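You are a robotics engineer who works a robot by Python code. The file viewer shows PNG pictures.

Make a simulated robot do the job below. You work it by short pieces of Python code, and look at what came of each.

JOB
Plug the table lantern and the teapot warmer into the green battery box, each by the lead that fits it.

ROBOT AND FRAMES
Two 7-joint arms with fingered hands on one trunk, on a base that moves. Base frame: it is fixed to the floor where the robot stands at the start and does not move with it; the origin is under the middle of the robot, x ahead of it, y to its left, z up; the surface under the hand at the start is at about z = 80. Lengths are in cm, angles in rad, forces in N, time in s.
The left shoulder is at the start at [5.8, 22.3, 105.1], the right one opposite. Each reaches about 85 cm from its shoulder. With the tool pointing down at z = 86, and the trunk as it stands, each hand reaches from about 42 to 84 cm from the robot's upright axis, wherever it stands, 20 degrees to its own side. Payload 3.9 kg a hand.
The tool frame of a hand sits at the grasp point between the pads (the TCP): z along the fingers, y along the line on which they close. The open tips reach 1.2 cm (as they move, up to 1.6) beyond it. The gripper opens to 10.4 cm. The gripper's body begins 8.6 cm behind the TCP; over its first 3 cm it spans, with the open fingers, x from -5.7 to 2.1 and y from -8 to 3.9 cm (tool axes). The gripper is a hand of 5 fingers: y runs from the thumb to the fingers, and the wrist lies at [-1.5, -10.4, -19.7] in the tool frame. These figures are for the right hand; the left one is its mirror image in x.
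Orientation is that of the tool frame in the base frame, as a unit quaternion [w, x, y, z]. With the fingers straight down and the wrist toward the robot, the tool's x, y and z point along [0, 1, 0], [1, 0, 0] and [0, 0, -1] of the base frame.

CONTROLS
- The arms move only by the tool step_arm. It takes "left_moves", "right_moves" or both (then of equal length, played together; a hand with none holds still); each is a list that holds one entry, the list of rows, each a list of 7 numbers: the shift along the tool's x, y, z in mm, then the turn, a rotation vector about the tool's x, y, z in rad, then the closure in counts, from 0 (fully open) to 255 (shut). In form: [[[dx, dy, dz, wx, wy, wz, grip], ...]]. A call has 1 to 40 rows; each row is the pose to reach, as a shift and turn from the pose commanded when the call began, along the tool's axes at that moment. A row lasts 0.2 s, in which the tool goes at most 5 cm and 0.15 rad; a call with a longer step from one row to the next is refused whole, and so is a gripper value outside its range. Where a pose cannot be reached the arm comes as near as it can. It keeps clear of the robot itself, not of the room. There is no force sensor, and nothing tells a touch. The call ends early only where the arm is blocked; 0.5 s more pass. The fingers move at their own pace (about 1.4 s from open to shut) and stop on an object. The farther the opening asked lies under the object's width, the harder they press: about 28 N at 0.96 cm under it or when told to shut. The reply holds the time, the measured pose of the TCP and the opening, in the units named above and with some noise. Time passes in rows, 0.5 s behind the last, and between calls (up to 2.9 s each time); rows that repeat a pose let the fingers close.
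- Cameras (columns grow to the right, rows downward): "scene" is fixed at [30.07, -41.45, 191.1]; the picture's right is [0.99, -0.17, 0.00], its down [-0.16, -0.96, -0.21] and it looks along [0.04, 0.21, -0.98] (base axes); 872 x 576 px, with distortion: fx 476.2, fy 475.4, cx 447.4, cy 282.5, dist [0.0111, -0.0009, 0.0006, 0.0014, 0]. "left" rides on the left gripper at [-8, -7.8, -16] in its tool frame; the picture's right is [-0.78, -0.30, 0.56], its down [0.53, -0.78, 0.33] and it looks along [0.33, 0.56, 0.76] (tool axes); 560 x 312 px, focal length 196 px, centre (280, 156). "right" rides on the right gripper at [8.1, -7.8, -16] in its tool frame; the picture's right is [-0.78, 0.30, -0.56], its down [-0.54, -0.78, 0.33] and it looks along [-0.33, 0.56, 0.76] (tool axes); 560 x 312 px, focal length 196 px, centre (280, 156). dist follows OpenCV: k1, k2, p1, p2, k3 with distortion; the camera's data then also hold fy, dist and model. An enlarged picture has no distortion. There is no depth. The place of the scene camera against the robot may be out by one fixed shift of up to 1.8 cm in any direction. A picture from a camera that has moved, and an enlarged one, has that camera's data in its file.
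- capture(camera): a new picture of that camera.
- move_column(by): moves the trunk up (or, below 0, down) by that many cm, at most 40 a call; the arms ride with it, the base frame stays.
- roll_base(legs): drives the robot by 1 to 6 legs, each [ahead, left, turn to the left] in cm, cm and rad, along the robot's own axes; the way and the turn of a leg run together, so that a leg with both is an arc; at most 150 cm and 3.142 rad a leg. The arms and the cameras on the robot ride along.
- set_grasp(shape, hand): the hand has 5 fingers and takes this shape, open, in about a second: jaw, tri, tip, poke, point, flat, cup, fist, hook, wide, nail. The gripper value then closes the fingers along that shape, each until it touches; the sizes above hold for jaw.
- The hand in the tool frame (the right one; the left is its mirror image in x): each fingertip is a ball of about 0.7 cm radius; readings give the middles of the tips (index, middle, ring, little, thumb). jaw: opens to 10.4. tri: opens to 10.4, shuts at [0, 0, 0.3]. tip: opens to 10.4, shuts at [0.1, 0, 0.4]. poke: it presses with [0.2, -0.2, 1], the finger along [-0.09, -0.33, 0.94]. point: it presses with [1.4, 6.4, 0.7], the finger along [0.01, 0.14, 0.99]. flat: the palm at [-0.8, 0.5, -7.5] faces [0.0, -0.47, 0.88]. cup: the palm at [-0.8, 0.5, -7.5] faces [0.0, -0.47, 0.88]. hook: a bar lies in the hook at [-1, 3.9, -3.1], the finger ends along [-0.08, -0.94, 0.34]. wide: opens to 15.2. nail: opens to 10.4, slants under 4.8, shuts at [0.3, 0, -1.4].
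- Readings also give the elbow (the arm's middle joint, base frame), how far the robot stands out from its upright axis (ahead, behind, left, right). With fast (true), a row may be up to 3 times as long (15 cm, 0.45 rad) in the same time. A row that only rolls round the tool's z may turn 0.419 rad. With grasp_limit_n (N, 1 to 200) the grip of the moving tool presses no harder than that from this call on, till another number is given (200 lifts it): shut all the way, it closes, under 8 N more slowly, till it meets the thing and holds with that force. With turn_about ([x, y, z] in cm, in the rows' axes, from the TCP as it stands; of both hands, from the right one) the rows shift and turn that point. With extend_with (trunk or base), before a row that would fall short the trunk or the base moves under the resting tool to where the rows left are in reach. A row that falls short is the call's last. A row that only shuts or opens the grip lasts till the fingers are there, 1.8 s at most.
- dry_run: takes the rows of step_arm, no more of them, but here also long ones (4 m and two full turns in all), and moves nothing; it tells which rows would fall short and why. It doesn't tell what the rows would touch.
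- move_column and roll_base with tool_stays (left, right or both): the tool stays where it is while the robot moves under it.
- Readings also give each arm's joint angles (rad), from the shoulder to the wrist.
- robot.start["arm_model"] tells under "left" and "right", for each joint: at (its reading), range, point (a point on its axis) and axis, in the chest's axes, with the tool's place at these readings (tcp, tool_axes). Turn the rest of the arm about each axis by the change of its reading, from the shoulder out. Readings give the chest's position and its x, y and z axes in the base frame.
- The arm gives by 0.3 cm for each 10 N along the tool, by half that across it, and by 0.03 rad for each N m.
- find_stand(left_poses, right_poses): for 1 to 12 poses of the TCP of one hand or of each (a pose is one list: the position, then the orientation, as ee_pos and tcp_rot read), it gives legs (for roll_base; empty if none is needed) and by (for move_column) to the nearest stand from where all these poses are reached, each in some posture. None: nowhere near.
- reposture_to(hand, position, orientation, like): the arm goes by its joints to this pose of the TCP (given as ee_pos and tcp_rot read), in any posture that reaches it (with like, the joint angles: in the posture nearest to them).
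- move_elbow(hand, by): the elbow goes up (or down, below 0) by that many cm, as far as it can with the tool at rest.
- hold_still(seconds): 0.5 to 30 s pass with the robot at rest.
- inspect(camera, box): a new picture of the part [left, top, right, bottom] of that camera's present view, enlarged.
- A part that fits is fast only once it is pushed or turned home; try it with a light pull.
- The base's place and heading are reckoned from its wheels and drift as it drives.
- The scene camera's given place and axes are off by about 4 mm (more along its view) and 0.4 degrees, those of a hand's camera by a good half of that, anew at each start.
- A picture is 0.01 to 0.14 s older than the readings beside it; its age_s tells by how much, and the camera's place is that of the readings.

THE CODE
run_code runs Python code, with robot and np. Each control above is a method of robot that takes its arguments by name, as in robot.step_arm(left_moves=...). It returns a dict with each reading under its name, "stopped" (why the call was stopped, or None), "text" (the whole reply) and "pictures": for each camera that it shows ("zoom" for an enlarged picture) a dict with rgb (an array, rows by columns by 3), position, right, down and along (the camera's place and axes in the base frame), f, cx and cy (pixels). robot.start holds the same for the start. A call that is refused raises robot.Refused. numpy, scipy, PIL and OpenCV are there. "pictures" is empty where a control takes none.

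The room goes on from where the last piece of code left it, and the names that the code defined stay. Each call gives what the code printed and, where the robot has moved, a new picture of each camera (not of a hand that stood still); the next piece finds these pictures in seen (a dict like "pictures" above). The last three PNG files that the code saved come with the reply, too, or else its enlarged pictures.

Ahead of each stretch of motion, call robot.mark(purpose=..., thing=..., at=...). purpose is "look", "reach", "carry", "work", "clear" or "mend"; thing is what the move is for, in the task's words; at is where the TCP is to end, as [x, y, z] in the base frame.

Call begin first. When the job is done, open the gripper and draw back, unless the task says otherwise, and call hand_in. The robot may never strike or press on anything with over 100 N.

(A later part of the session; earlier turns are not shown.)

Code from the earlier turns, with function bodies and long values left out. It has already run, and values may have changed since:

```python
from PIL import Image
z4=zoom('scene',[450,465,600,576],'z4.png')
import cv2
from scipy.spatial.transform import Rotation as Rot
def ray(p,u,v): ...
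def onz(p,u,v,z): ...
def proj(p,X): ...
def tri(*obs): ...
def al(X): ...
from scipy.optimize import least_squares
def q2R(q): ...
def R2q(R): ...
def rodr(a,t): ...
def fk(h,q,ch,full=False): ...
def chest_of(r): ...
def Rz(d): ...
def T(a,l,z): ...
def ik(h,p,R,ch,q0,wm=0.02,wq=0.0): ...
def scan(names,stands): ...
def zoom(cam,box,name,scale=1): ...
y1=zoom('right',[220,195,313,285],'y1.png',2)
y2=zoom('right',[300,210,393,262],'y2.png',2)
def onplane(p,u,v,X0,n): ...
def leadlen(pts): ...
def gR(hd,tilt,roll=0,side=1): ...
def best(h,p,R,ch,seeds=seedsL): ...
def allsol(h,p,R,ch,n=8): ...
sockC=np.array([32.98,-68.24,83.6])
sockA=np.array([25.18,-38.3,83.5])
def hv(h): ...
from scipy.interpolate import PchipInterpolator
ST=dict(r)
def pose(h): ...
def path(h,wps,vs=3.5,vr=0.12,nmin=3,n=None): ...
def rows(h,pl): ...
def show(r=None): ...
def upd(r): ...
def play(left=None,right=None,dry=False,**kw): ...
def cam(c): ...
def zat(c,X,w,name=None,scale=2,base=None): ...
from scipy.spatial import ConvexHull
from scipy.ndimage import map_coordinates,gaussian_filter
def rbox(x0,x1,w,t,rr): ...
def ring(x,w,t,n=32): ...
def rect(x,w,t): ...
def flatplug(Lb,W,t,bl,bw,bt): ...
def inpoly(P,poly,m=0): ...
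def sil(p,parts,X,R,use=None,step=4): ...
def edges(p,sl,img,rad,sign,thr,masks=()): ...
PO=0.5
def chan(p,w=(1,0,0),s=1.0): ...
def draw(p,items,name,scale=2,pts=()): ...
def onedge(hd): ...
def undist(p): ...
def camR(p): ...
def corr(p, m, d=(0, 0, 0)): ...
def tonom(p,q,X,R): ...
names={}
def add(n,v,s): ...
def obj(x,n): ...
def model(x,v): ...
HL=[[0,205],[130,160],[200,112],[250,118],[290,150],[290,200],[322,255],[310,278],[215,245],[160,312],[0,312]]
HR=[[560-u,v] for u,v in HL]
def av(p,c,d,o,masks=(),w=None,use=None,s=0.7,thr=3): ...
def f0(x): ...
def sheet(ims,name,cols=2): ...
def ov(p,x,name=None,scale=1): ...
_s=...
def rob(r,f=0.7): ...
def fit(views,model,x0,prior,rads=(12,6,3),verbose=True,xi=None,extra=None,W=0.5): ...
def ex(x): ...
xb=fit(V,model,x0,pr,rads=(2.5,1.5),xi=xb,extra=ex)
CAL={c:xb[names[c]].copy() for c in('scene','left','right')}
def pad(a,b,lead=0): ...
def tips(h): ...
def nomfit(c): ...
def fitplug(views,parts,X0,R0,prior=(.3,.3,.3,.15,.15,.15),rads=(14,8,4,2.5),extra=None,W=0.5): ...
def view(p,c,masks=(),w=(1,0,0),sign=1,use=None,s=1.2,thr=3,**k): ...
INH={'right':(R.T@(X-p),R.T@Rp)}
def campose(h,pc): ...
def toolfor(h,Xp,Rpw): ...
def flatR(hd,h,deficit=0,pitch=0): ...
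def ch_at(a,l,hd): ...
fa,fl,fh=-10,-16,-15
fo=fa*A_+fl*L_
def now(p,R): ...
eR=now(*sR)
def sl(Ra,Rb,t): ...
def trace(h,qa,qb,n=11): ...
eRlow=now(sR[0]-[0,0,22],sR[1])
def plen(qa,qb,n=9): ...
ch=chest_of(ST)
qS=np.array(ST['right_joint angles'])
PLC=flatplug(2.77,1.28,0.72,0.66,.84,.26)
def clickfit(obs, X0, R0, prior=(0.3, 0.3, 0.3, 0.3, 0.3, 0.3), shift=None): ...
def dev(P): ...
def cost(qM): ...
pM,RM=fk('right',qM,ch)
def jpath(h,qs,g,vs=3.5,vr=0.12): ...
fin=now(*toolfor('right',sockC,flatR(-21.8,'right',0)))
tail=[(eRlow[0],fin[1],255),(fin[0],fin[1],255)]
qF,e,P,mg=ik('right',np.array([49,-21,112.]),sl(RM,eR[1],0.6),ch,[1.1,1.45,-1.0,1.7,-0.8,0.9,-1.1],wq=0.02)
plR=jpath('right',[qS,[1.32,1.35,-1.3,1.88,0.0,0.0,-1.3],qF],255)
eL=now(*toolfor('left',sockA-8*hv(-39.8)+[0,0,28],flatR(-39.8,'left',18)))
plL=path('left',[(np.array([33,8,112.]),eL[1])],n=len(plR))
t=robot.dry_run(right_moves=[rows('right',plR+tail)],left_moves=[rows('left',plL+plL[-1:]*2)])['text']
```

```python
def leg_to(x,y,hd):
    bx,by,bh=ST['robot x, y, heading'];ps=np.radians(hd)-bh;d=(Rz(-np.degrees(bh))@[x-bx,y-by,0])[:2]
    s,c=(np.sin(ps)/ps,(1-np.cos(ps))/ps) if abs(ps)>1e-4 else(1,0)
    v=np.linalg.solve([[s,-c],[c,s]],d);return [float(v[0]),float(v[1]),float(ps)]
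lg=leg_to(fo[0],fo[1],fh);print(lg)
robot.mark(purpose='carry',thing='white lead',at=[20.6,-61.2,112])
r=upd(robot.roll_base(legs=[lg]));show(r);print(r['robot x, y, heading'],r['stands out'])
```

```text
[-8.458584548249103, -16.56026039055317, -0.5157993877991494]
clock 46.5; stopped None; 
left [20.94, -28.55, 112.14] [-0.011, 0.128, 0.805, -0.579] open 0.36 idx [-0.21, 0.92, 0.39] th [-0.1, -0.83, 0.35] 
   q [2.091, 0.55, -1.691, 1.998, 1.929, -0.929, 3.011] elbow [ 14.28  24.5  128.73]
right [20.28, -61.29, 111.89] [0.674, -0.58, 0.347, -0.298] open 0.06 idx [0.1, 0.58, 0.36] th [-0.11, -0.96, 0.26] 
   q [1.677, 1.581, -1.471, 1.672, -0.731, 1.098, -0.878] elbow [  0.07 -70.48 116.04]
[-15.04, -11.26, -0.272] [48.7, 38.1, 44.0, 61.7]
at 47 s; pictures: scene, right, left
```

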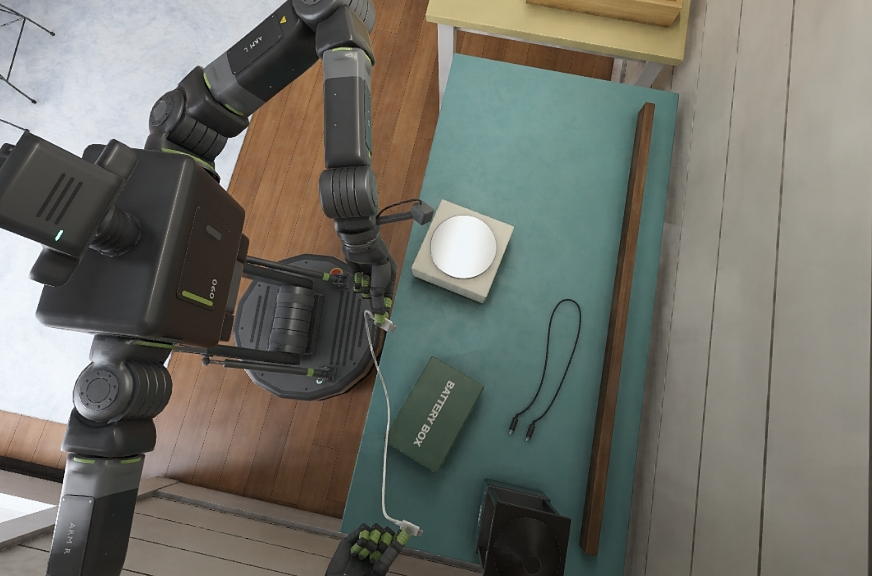

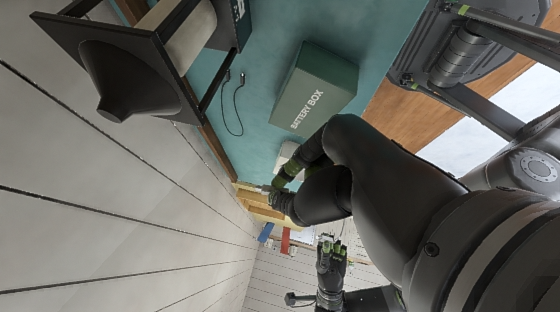

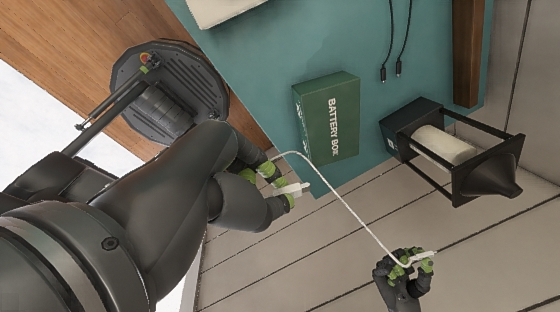

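```python
S3L=cam('left');S3R=cam('right')
V3=[dict(p=S3L,c='left',o='box',masks=[HL],img=chan(S3L,(0,0,1),.7),sign=-1),dict(p=S3R,c='right',o='box',masks=[HR],img=chan(S3R,(0,0,1),.7),sign=-1),dict(p=S3L,c='left',o='warm',masks=[HL],img=chan(S3L,(1,0,0),.7),sign=1)]
def m3(x,v):
    parts,X,R=obj(xb,v['o']);return (parts,)+tonom(v['p'],corr(v['p'],CAL[v['c']],x),X,R)
d3=fit(V3,m3,np.zeros(3),[.7,.7,.01],rads=(6,4,2,1.5));print(d3.round(4).tolist())
sheet([draw(S3L,[m3(d3,V3[0]),m3(d3,V3[2])],None,2),draw(S3R,[m3(d3,V3[1])],None,2)],'o1.png',1)
def tostand(X,d):
    c=np.array([30,-20,0.]);return Rot.from_rotvec([0,0,-d[2]]).apply(X-c-[d[0],d[1],0])+c
# sockets in the calibrated frame
for nm,p_,uv,X0,hd in [('A',y1,(238.5,80),np.array([26.22,-46.24,0])-6.58*hv(-39.86),-39.86),('W',y1,(299,221.5),np.array([26.22,-46.24,0])-6.58*hv(-39.86),-39.86)]:
    X=onplane(corr(p_,CAL['right'],xb[names['d1']]),*uv,X0,hv(hd));print(nm,X,(X-X0)@hv(hd+90),tostand(X,d3))
qs=corr(z4,CAL['scene']);l1=onz(qs,239,103,87.55);l2=onz(qs,174,458,87.55);l3=onz(qs,568,177,87.55);print(l1,l2,l3,np.degrees(np.arctan2(*(l3-l1)[1::-1])),np.degrees(np.arctan2(*(l1-l2)[1::-1]))-90)
X=onplane(corr(y2,CAL['right'],xb[names['d1']]),258.5,152,l1,hv(-21.8));print('C',X,(l1+l2)/2,tostand(X,d3))
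```

```text
n [57, 22, 24] med [0.31, 0.3, 0.19]
[0.0585, -0.3846, -0.0029]
A [ 24.43 -38.12  84.34] 5.083884909636105 [ 24.42 -37.75  84.34]
W [ 18.06 -45.75  84.48] -4.852876562232603 [ 18.07 -45.4   84.48]
[ 34.35 -61.85  87.55] [ 29.55 -73.81  87.55] [ 46.4  -66.67  87.55] -21.809610163541578 -21.903637827149467
C [ 32.05 -67.62  84.36] [ 31.95 -67.83  87.55] [ 32.12 -67.23  84.36]
at 47 s; pictures: o1.png
```

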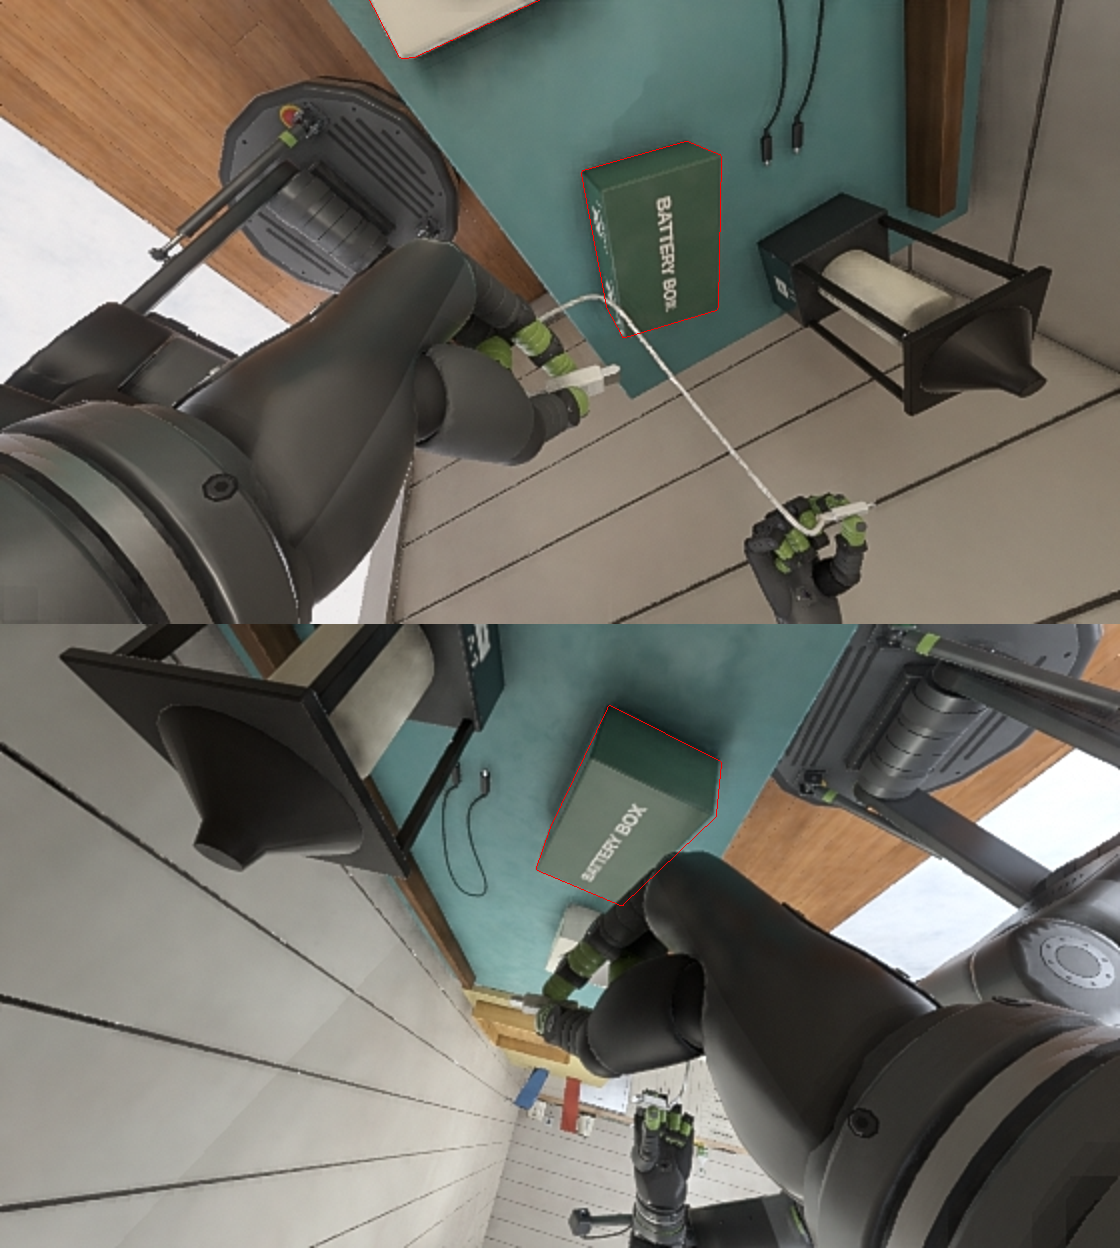

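```python
l3L=zat('left',[32.3,-67.3,84],50,'o2.png');l3S=zat('scene',[32.3,-67.6,84],90,'o3.png')
sockC=np.array([32.3,-67.3,83.8]);hC=-21.7;sockA=np.array([24.7,-37.95,83.8]);hA=-39.7
INH['right']=(np.array([1.25,-0.05,1.3]),Rot.from_matrix([[0.905,0.42,0.05],[-0.08,0.06,0.995],[0.415,-0.905,0.09]]).as_matrix())
wR=toolfor('right',sockC-12*hv(hC)+[0,0,2.5],flatR(hC,'right',3));wR1=toolfor('right',sockC-16*hv(hC)+[0,0,10],flatR(hC,'right',3))
wL=toolfor('left',sockA-12*hv(hA)+[0,0,9],flatR(hA,'left',6))
plR=path('right',[wR1,wR],vs=2.5);plL=path('left',[wL],n=len(plR));print(al(wR[0]),al(wL[0]),len(plR))
t=robot.dry_run(right_moves=[rows('right',plR)],left_moves=[rows('left',plL)])['text'];print(t)
if t.startswith('every'):
    robot.mark(purpose='carry',thing='white lead, thin plug to the table lantern',at=list(wR[0]))
    r=play(left=plL,right=plR);print(r['stands out'])
```

```text
[ 40.86 -51.52  86.46] [ 23.74 -21.68  92.69] 13
every row is in reach
left fingertips at the last pose, as now bent (base frame): [[14.4, -29.0, 91.7], [14.4, -22.9, 93.7], [13.0, -21.9, 94.0], [11.9, -21.3, 94.2], [14.2, -29.2, 93.4]]
right fingertips at the last pose, as now bent (base frame): [[19.6, -62.7, 85.8], [14.5, -66.2, 87.5], [12.9, -65.5, 87.8], [11.8, -64.9, 88.0], [19.5, -62.5, 87.4]]
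left rows 13 err [-0.13  0.08  0.09] [ 0.09 -0.03  0.12]
right rows 13 err [-0.05  0.17 -0.03] [-0.12  0.09 -0.03]
["left joints allow a turn about the tool's z of: [0.0, -1.571]", "right joints allow a turn about the tool's z of: [1.222, -0.524]"]
clock 50.5; stopped None; 
left [14.12, -28.74, 92.78] [-0.051, 0.087, 0.755, -0.648] open 0.36 idx [-0.21, 0.92, 0.39] th [-0.1, -0.83, 0.35] 
   q [2.192, 0.094, -2.559, 2.215, 2.429, 0.305, 2.536] elbow [ 18.16  11.44 132.22]
right [19.3, -62.67, 86.43] [-0.606, 0.689, -0.307, 0.251] open 0.07 idx [0.1, 0.58, 0.36] th [0.18, -0.92, 0.23] 
   q [1.34, 1.414, -1.761, 1.459, -0.648, 0.846, -1.506] elbow [  4.73 -69.   113.37]
[48.2, 38.2, 31.3, 61.6]
at 51 s; pictures: scene, right, left, o2.png, o3.png
```

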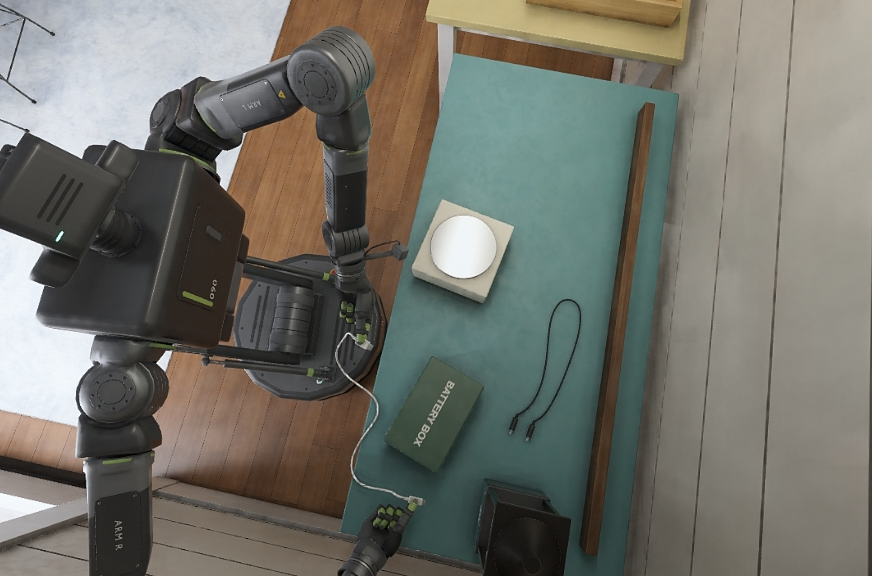

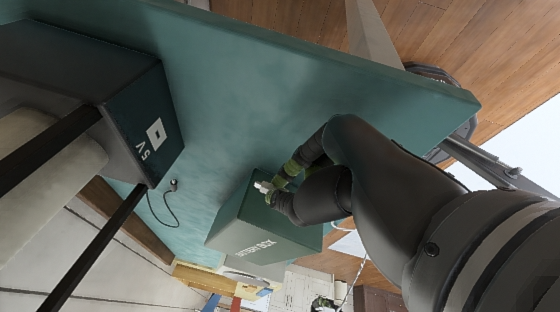

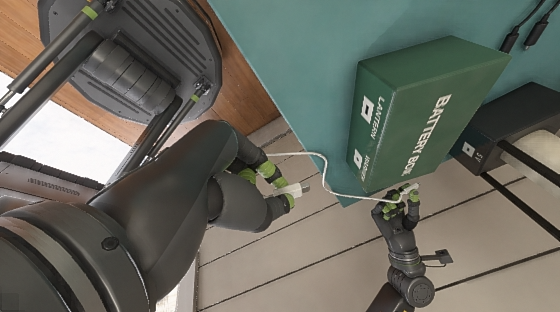

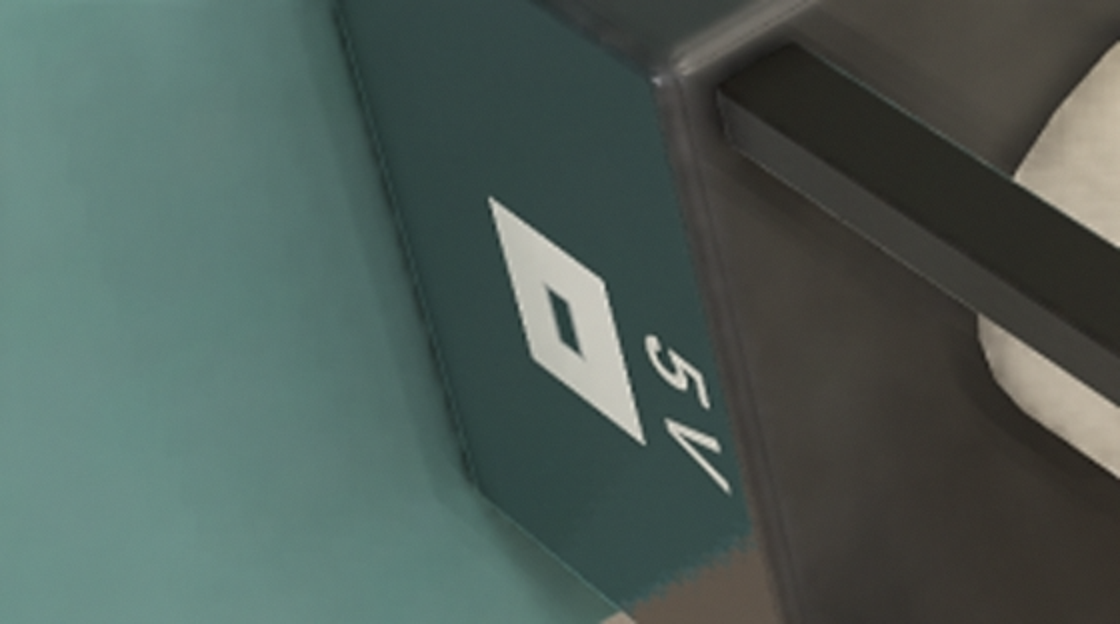

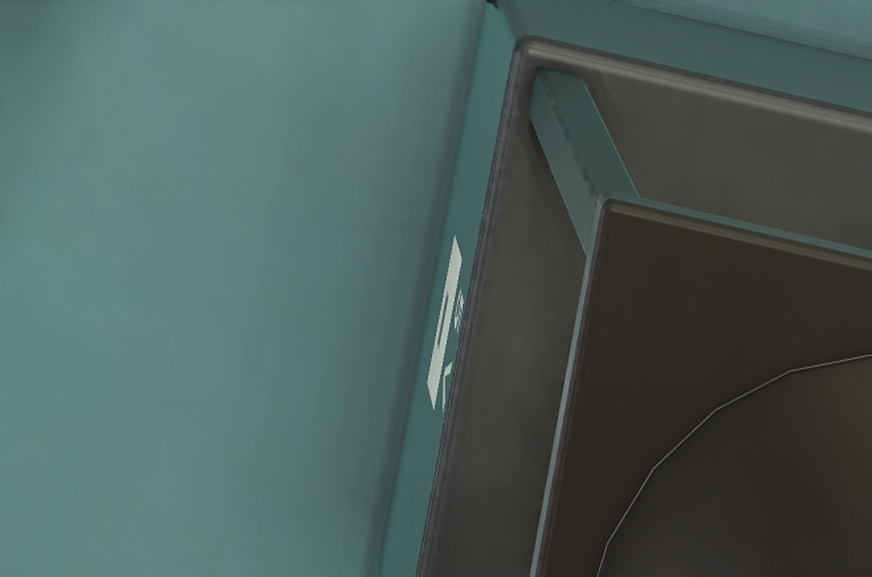

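```python
def plugpose(h):
    p,R=pose(h);return p+R@INH[h][0],R@INH[h][1]
def snap(h,sock,cams,wp,ws=None):
    X,Rp=plugpose(h);o={}
    for c in cams:
        b=cam(c);o[c]=dict(full=b,plug=zat(c,X-1.0*Rp[:,0],wp[c],base=b),sock=zat(c,sock,(ws or wp)[c],base=b))
    return o
def pil(p,scale=1): return Image.fromarray(p['rgb']).resize((int(p['rgb'].shape[1]*scale),int(p['rgb'].shape[0]*scale)),Image.BICUBIC)
def showsnap(o):
    for k,c in enumerate(o): sheet([pil(o[c]['plug'],1 if c=='scene' else 2),pil(o[c]['sock'],1 if c=='scene' else 2)],'o%d.png'%(k+1),1)
N1=snap('right',sockC,['right','left','scene'],dict(right=90,left=60,scene=70));showsnap(N1)
```

```text
at 51 s; pictures: o1.png, o2.png, o3.png
```

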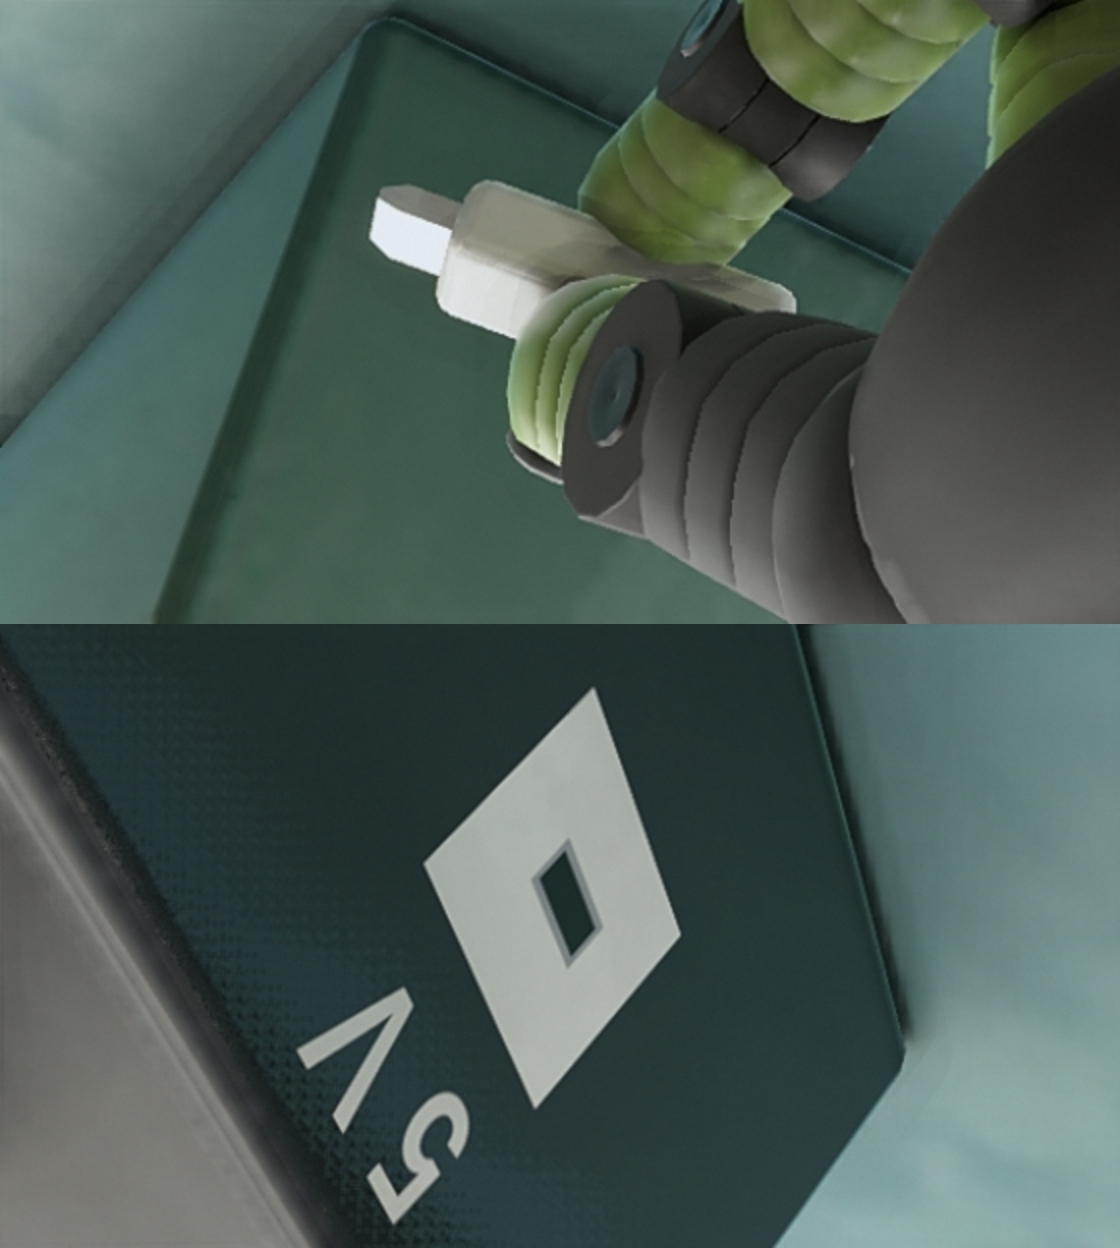

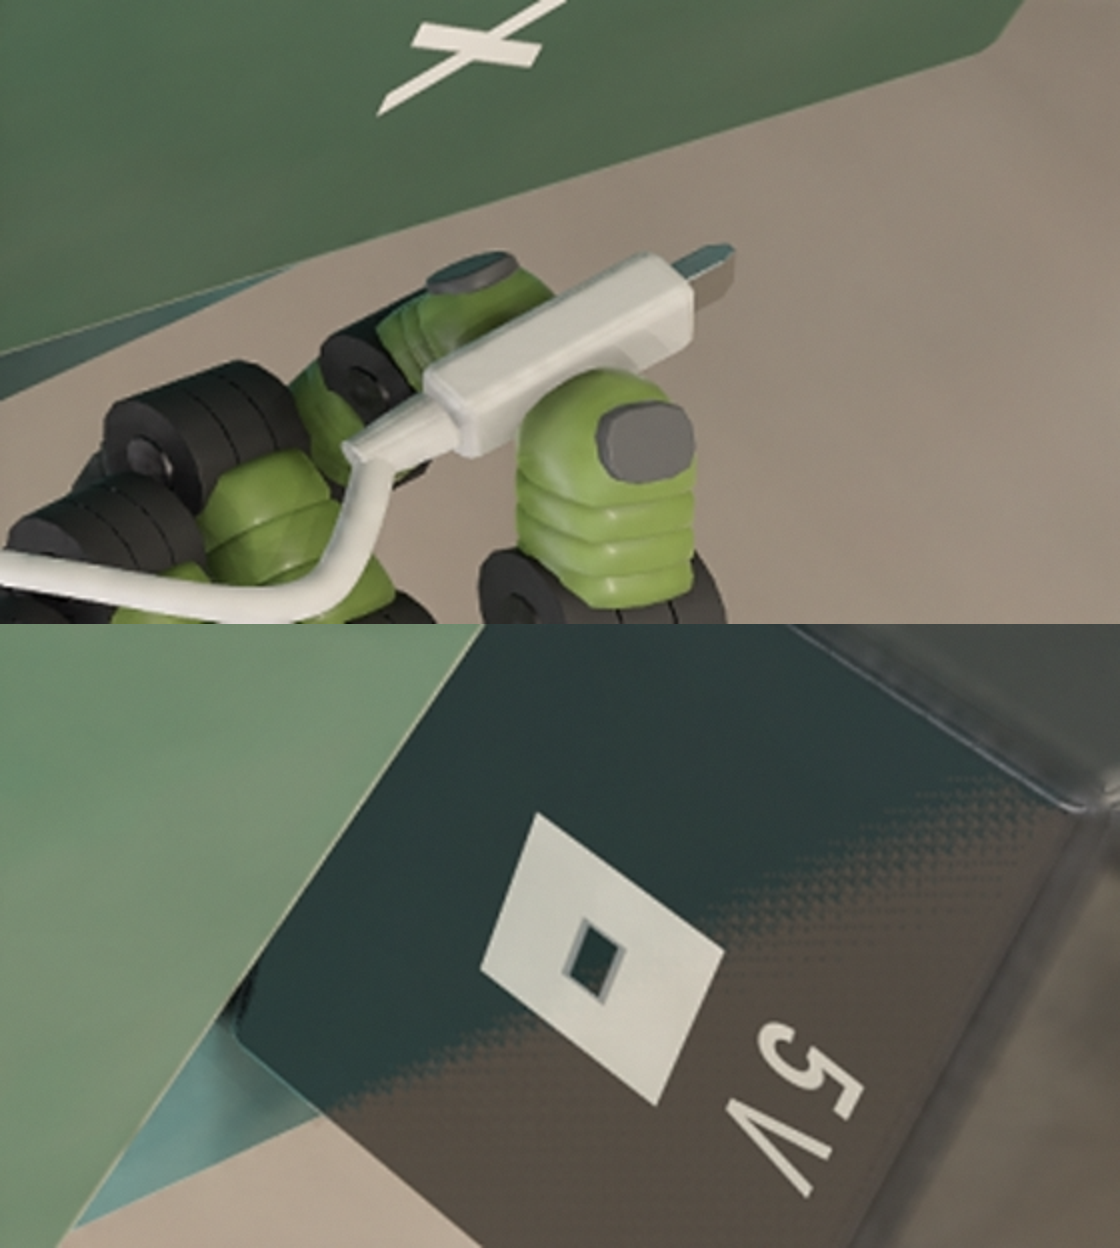

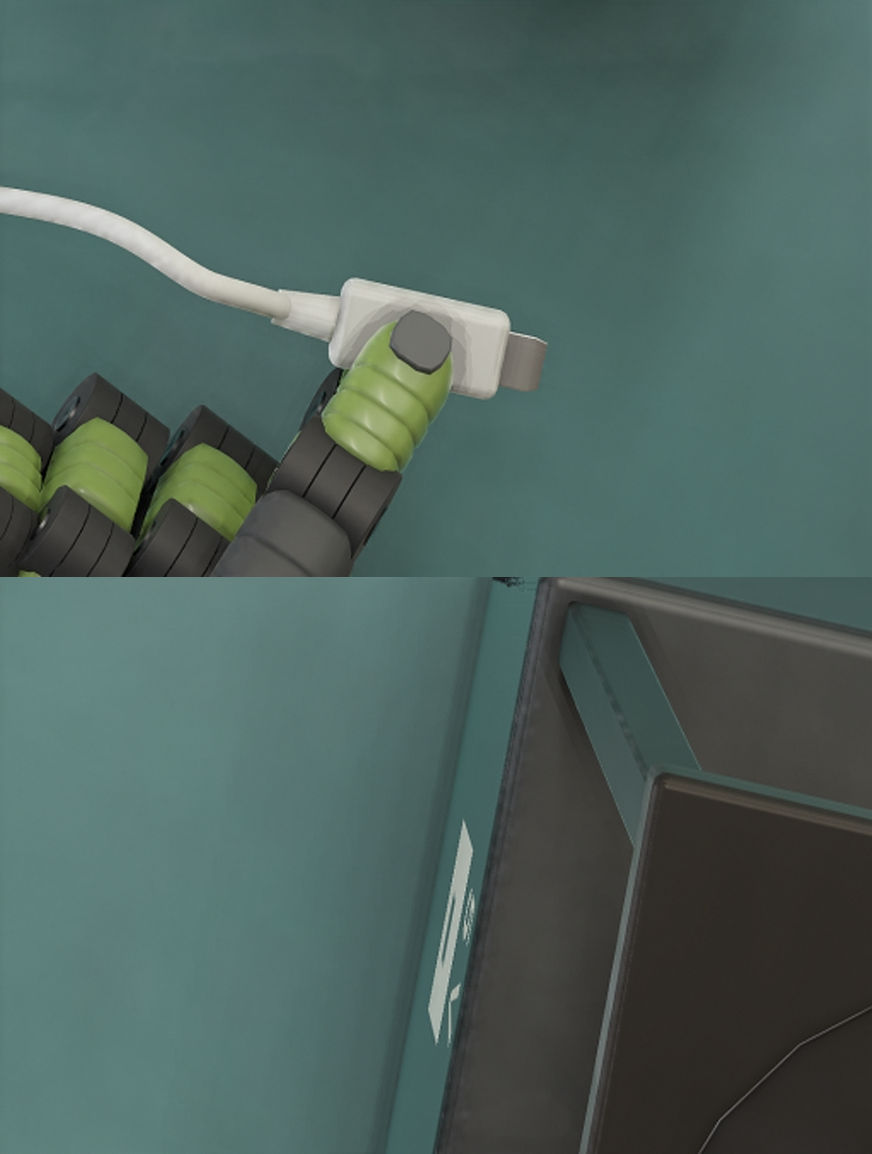

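```python
def edges(p,sl,img,rad,sign,thr,masks=()):
    res=[];t=np.arange(-rad,rad+.01,0.25);Hh,Ww=img.shape[:2]
    for s in sl:
        q,n=s[4],s[5]
        if not(3<q[0]<Ww-4 and 3<q[1]<Hh-4): continue
        if any((m(q) if callable(m) else inpoly([q],np.array(m))[0]) for m in masks): continue
        pts=q+t[:,None]*n;co=[pts[:,1]-PO,pts[:,0]-PO]
        if img.ndim==3:
            g=np.linalg.norm([np.gradient(gaussian_filter(map_coordinates(img[...,k],co,order=1,mode='nearest'),2,mode='nearest'),0.25) for k in range(3)],axis=0)
            pk=[k for k in range(1,len(t)-1) if g[k]>=g[k-1] and g[k]>g[k+1] and g[k]>max(thr,0.35*g.max())]
            if pk: k=min(pk,key=lambda k:abs(t[k]));res.append(s+(q+t[k]*n,))
            continue
        g=np.gradient(gaussian_filter(map_coordinates(img,co,order=1,mode='nearest'),2,mode='nearest'),0.25);g=np.abs(g) if sign==0 else -sign*g
        k=np.argmax(g)
        if g[k]>thr and 0<k<len(t)-1: res.append(s+(q+t[k]*n,))
    return res
def fingermask(p,grow=3):
    a=p['rgb'].astype(float);m=((a[...,1]-a[...,2])>0.22*a[...,1]+6)&(a[...,0]>a[...,2]+8)
    m=cv2.dilate(cv2.morphologyEx(m.astype(np.uint8),cv2.MORPH_OPEN,np.ones((3,3))),np.ones((2*grow+1,2*grow+1)))
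    return lambda q:m[int(q[1]),int(q[0])]>0
def thumbmask(q,h):
    p,R=pose(h);t=np.array(ST[h+'_fingertips'][4]);P=np.vstack([p+R@t+_s*.85,p+R@(t+[0,-1.5,-2.2])+_s*1.15,p+R@(t+[0,-3,-6])+_s*1.6]);uv=proj(q,P);return uv[ConvexHull(uv).vertices]
def base_cam(p,c): return corr(p,CAL[c],-DR if c=='scene' else(0,0,0))
DR=d3.copy()
class Rel:
    def __init__(s,N,h,parts,sock,hd,size,X0=None,R0=None,dc=None):
        s.N=N;s.h=h;s.parts=parts;s.cams=list(N);s.sock=np.array(sock);s.hd=hd;s.size=size
        s.X0,s.R0=plugpose(h) if X0 is None else(X0,R0)
        s.x0=np.r_[np.zeros(10),size,np.zeros(6*len(N))];s.x=s.x0.copy()
        s.pr=np.r_[[.4]*3,[.15]*3,[.5]*3,.3,.03,.03,np.concatenate([[.3]*3+[.002]*3 if c=='scene' else [.05 if c==h else .15]*3+[.0015]*3 for c in s.cams])]
        s.q={(c,k):base_cam(N[c][k],c) for c in N for k in('plug','sock')}
        for c in (dc or {}):
            if c in s.cams: i=12+6*s.cams.index(c);s.x[i:i+6]=dc[c]
    def dc(s): return {c:s.x[12+6*i:18+6*i] for i,c in enumerate(s.cams)}
    def cm(s,x,c,k): i=12+6*s.cams.index(c);return corr(s.q[c,k],x[i:i+6])
    def plug(s,x=None): x=s.x if x is None else x;return s.X0+x[:3],s.R0@Rot.from_rotvec(x[3:6]).as_matrix()
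    def plate(s,x=None): x=s.x if x is None else x;return s.sock+x[6:9],Rz(s.hd+x[9])
    def model(s,x,v):
        X,R=s.plug(x) if v['k']=='plug' else s.plate(x);parts=s.parts if v['k']=='plug' else[rect(0,x[10],x[11])]
        return (parts,)+tonom(v['p'],s.cm(x,v['c'],v['k']),X,R)
    def clicks(s,obs):
        def f(x):
            o=[]
            for c,k,P,uv in obs:
                X,R=s.plug(x) if k=='plug' else s.plate(x);P=np.array(P,float)*([1,x[10]/2,x[11]/2] if k=='sock' else 1)
                o.append((proj(s.cm(x,c,k),X+R@P)-uv)/(2 if k=='plug' else 1))
            return np.r_[np.concatenate(o),(x-s.x0)/s.pr]
        r=least_squares(f,s.x,x_scale=s.pr);s.x=r.x;print('click res',r.fun[:-len(s.x)])
    def refine(s,rads=(5,3,2),skip=(),masks={},use=(0,1)):
        s.V=[]
        for c in s.cams:
            for k in('plug','sock'):
                if (c,k) in skip: continue
                q=s.q[c,k];mk=list(masks.get((c,k),[]))+[fingermask(q)]
                if k=='plug':
                    s.V.append(dict(p=q,c=c,k=k,img=gaussian_filter(q['rgb'].astype(float),(.8,.8,0)),sign=0,thr=4,use=list(use),step=3,masks=mk+[thumbmask(s.cm(s.x,c,k),s.h)]))
                else:
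                    X,R=s.plug();occ=[]
                    for pt in s.parts: uv=proj(s.cm(s.x,c,k),pt@R.T+X);uv=uv[ConvexHull(uv).vertices];occ.append(uv.mean(0)+(uv-uv.mean(0))*1.15)
                    s.V.append(dict(p=q,c=c,k=k,img=chan(q,(.33,.33,.33),.8),sign=1,thr=3,step=3,masks=mk+occ+[thumbmask(s.cm(s.x,c,k),s.h)]))
        s.x=fit(s.V,s.model,s.x0,s.pr,rads=rads,xi=s.x)
    def report(s,bl):
        X,R=s.plug();Sx,Sr=s.plate();Rr=Sr.T@R;fl=np.sign(Rr[1,1]) or 1
        print('socket',Sx,round(s.hd+s.x[9],2),'size',s.x[10:12],'| tip (ahead,left,up)',Sr.T@(X+R[:,0]*bl-Sx),'front',Sr.T@(X-Sx),'yaw %.1f pitch up %.1f roll(left side up) %.1f'%tuple(np.degrees([np.arctan2(Rr[1,0],Rr[0,0]),np.arcsin(Rr[2,0]),np.arcsin(Rr[2,1]*fl)])))
        p,Rt=pose(s.h);print('in hand',Rt.T@(X-p),(Rt.T@R).tolist() and (Rt.T@R)[:,0],(Rt.T@R)[:,2],'cam shifts',[s.x[12+6*i:15+6*i] for i in range(len(s.cams))])
    def keep(s):
        X,R=s.plug();p,Rt=pose(s.h);INH[s.h]=(Rt.T@(X-p),Rt.T@R)
    def draw(s,ks=('plug','sock')):
        for i,c in enumerate(s.cams):
            ims=[]
            for k in ks:
                vs=[v for v in getattr(s,'V',[]) if v['c']==c and (v['k']==k or s.N[c]['plug'] is s.N[c]['sock'])]
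                ims.append(draw(s.cm(s.x,c,k),[(s.parts,)+s.plug(),([rect(0,*s.x[10:12])],)+s.plate()],None,1 if c=='scene' else 2,pts=[e[6] for v in vs for e in v['E']]))
            sheet(ims,'o%d.png'%(i+1),1)
M=Rel(N1,'right',PLC,sockC,hC,(3.15,2.25));M.pr[10:12]=.2
print(M.plug()[1])
obs=[('right','sock',(0,-1,-1),(297,31.5)),('right','sock',(0,-1,1),(212,119.5)),('right','sock',(0,1,1),(267.5,242.5)),('right','sock',(0,1,-1),(340.5,155)),
('left','sock',(0,1,-1),(268.5,94)),('left','sock',(0,1,1),(362.5,163.5)),('left','sock',(0,-1,1),(328,241.5)),('left','sock',(0,-1,-1),(240.5,173)),
('scene','sock',(0,1,-1),(464,243)),('scene','sock',(0,1,1),(473,273)),('scene','sock',(0,-1,1),(438,468)),('scene','sock',(0,-1,-1),(429,435)),
('right','plug',(0,.42,.13),(231,101)),('right','plug',(0,.42,-.13),(226.5,116)),('right','plug',(0,-.42,-.13),(219,137)),('right','plug',(-2.72,.59,.31),(395,146)),
('left','plug',(0,-.42,.13),(336.5,133)),('left','plug',(0,-.42,-.13),(344,140.5)),('left','plug',(-2.72,-.59,.31),(214,186)),('left','plug',(-2.72,.59,-.31),(237,226)),
('scene','plug',(0,-.42,-.13),(510,334)),('scene','plug',(0,.42,-.13),(500,386)),('scene','plug',(-2.72,-.59,-.31),(346,283)),('scene','plug',(-3.77,0,0),(276,304))]
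M.clicks(obs);M.refine();M.report(.66);M.draw()
```

```text
[[ 0.93 -0.37 -0.02]
 [-0.37 -0.93 -0.05]
 [-0.    0.05 -1.  ]]
click res [ 0.18 -0.12  0.19 -0.61 -0.06 -0.61 -0.23  0.5   0.38  0.55  0.18 -0.13  0.32 -0.15  0.09  0.22 -0.09 -1.41  0.09  1.12 -0.56  1.77 -0.02 -2.25
  0.18  0.48 -0.29 -0.37 -0.16  1.16  0.14  0.61 -0.91 -0.68  0.01 -0.01 -0.07 -1.51 -1.26  1.   -0.18 -0.78 -1.37  0.43  1.84  1.35  0.97  0.5 ]
n [87, 168, 69, 133, 128, 154] med [0.42, 0.01, 0.74, 0.01, 0.3, 0.25]
socket [ 32.37 -67.42  83.99] -21.56 size [3.04 2.24] | tip (ahead,left,up) [-11.45   0.2    2.35] front [-12.11   0.21   2.4 ] yaw -0.7 pitch up -4.2 roll(left side up) -1.1
in hand [ 1.37 -0.18  1.28] [ 0.91 -0.01  0.42] [-0.03  1.    0.09] cam shifts [array([ 0.01,  0.01, -0.02]), array([-0.06, -0.13, -0.03]), array([0.24, 0.25, 0.52])]
at 51 s; pictures: o1.png, o2.png, o3.png
```

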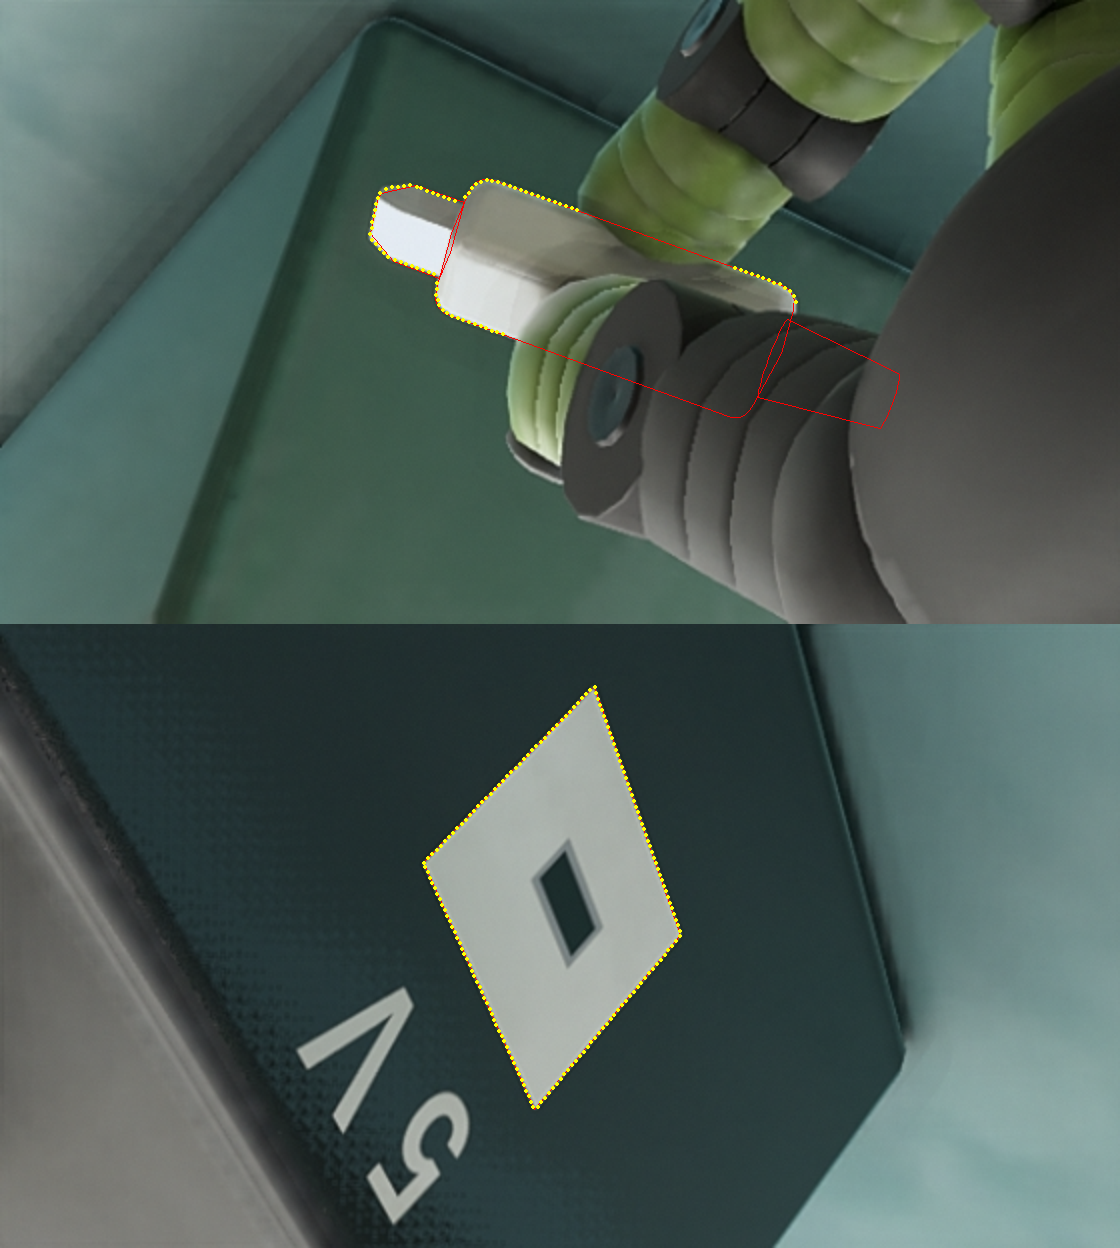

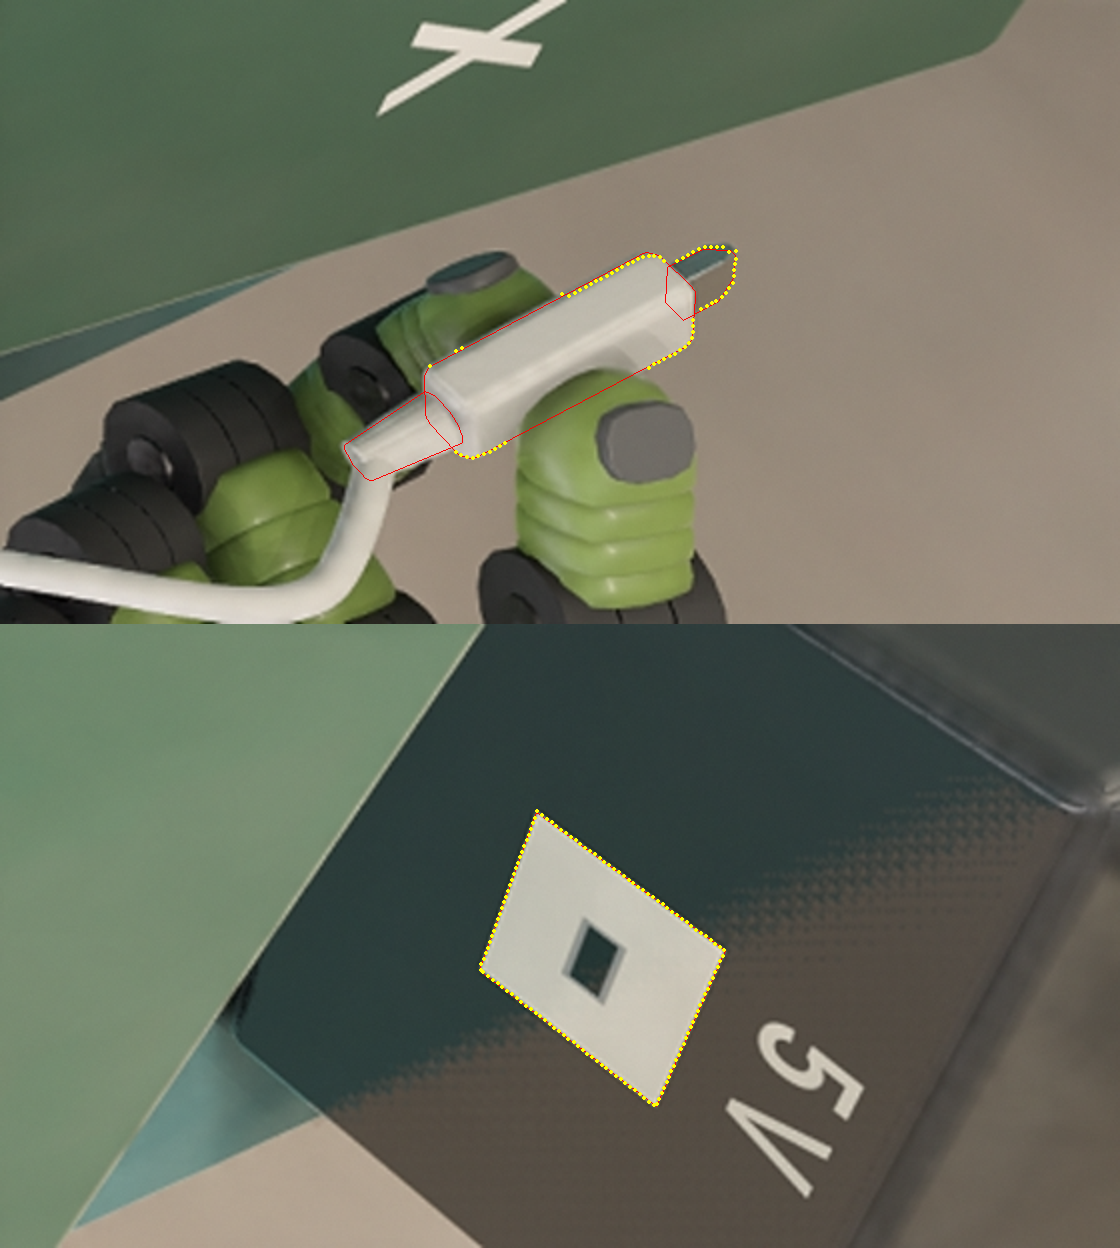

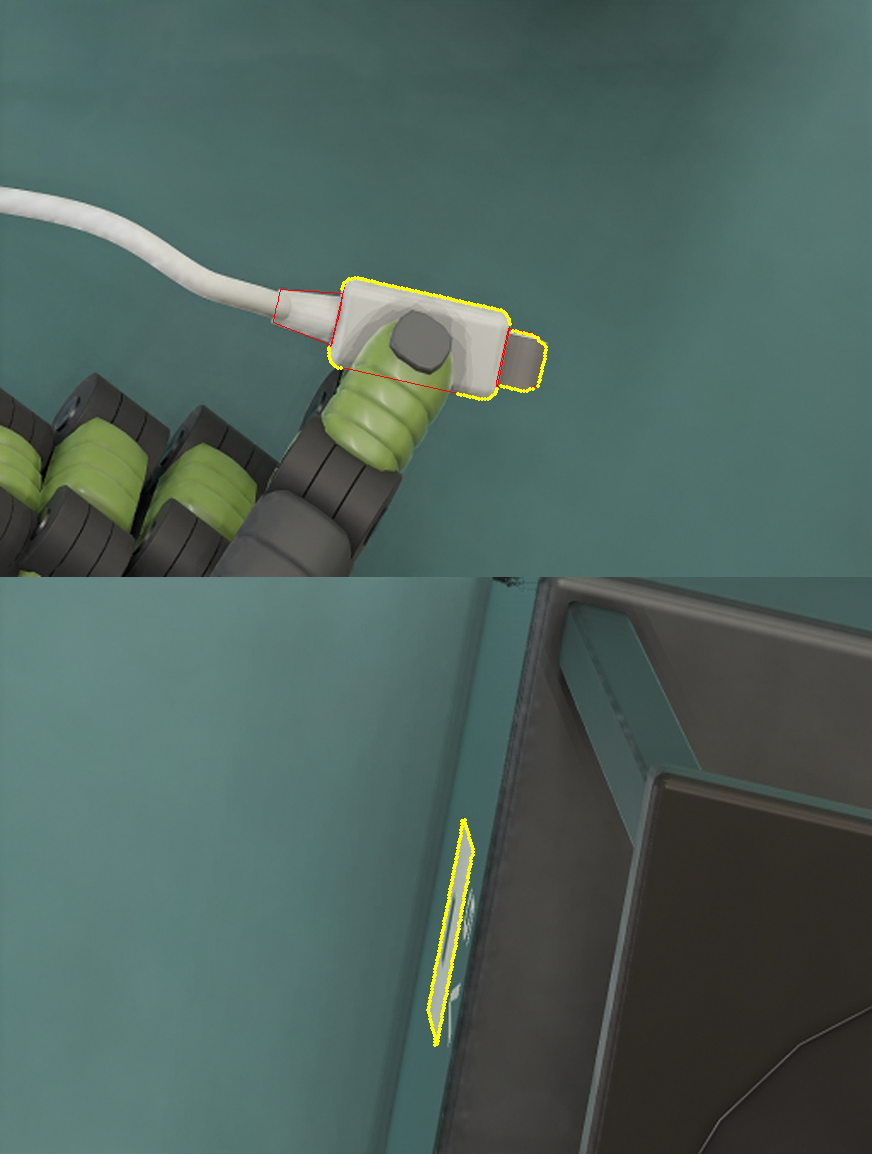

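```python
M.keep();sockC,_=M.plate();hC=M.hd+M.x[9];szC=M.x[10:12].copy();DC=M.dc()
w=toolfor('right',sockC-(0.66+0.8)*hv(hC),flatR(hC,'right',2.5));w1=toolfor('right',sockC-5*hv(hC)+[0,0,0.3],flatR(hC,'right',2.5))
pl=path('right',[w1,w],vs=1.5);play(right=pl,dry=True)
robot.mark(purpose='carry',thing='white lead, thin plug to the table lantern',at=list(w[0]))
r=play(right=pl)
def snap2(h,sock,wp):
    X,Rp=plugpose(h);o={}
    for c in wp:
        b=cam(c);z=zat(c,(X-1.0*Rp[:,0])*0.6+sock*0.4,wp[c],base=b);o[c]=dict(full=b,plug=z,sock=z)
    return o
def show2(o):
    for k,c in enumerate(o): pil(o[c]['plug'],1 if c=='scene' else 2).save('o%d.png'%(k+1))
N2=snap2('right',sockC,dict(right=100,left=60,scene=70));show2(N2)
```

```text
every row is in reach
right fingertips at the last pose, as now bent (base frame): [[29.4, -66.9, 83.3], [24.3, -70.3, 84.8], [22.6, -69.7, 85.1], [21.5, -69.1, 85.1], [29.4, -66.8, 84.8]]
right rows 10 err [-0.08 -0.18  0.04] [ 0.1  -0.13 -0.3 ]
["right joints allow a turn about the tool's z of: [0.349, -1.047]"]
clock 53.7; stopped None; 
left [14.15, -28.77, 92.76] [-0.051, 0.087, 0.755, -0.647] open 0.36 idx [-0.21, 0.92, 0.39] th [-0.1, -0.83, 0.35] 
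   q [2.187, 0.093, -2.56, 2.211, 2.428, 0.307, 2.536] elbow [ 18.24  11.37 132.61]
right [29.05, -66.98, 83.95] [-0.6, 0.697, -0.28, 0.277] open 0.06 idx [0.15, 0.72, 0.46] th [0.18, -0.92, 0.23] 
   q [1.288, 1.051, -1.724, 0.902, -0.504, 0.969, -1.709] elbow [ 14.41 -63.53 109.78]
at 54 s; pictures: scene, right, o1.png, o2.png, o3.png
```

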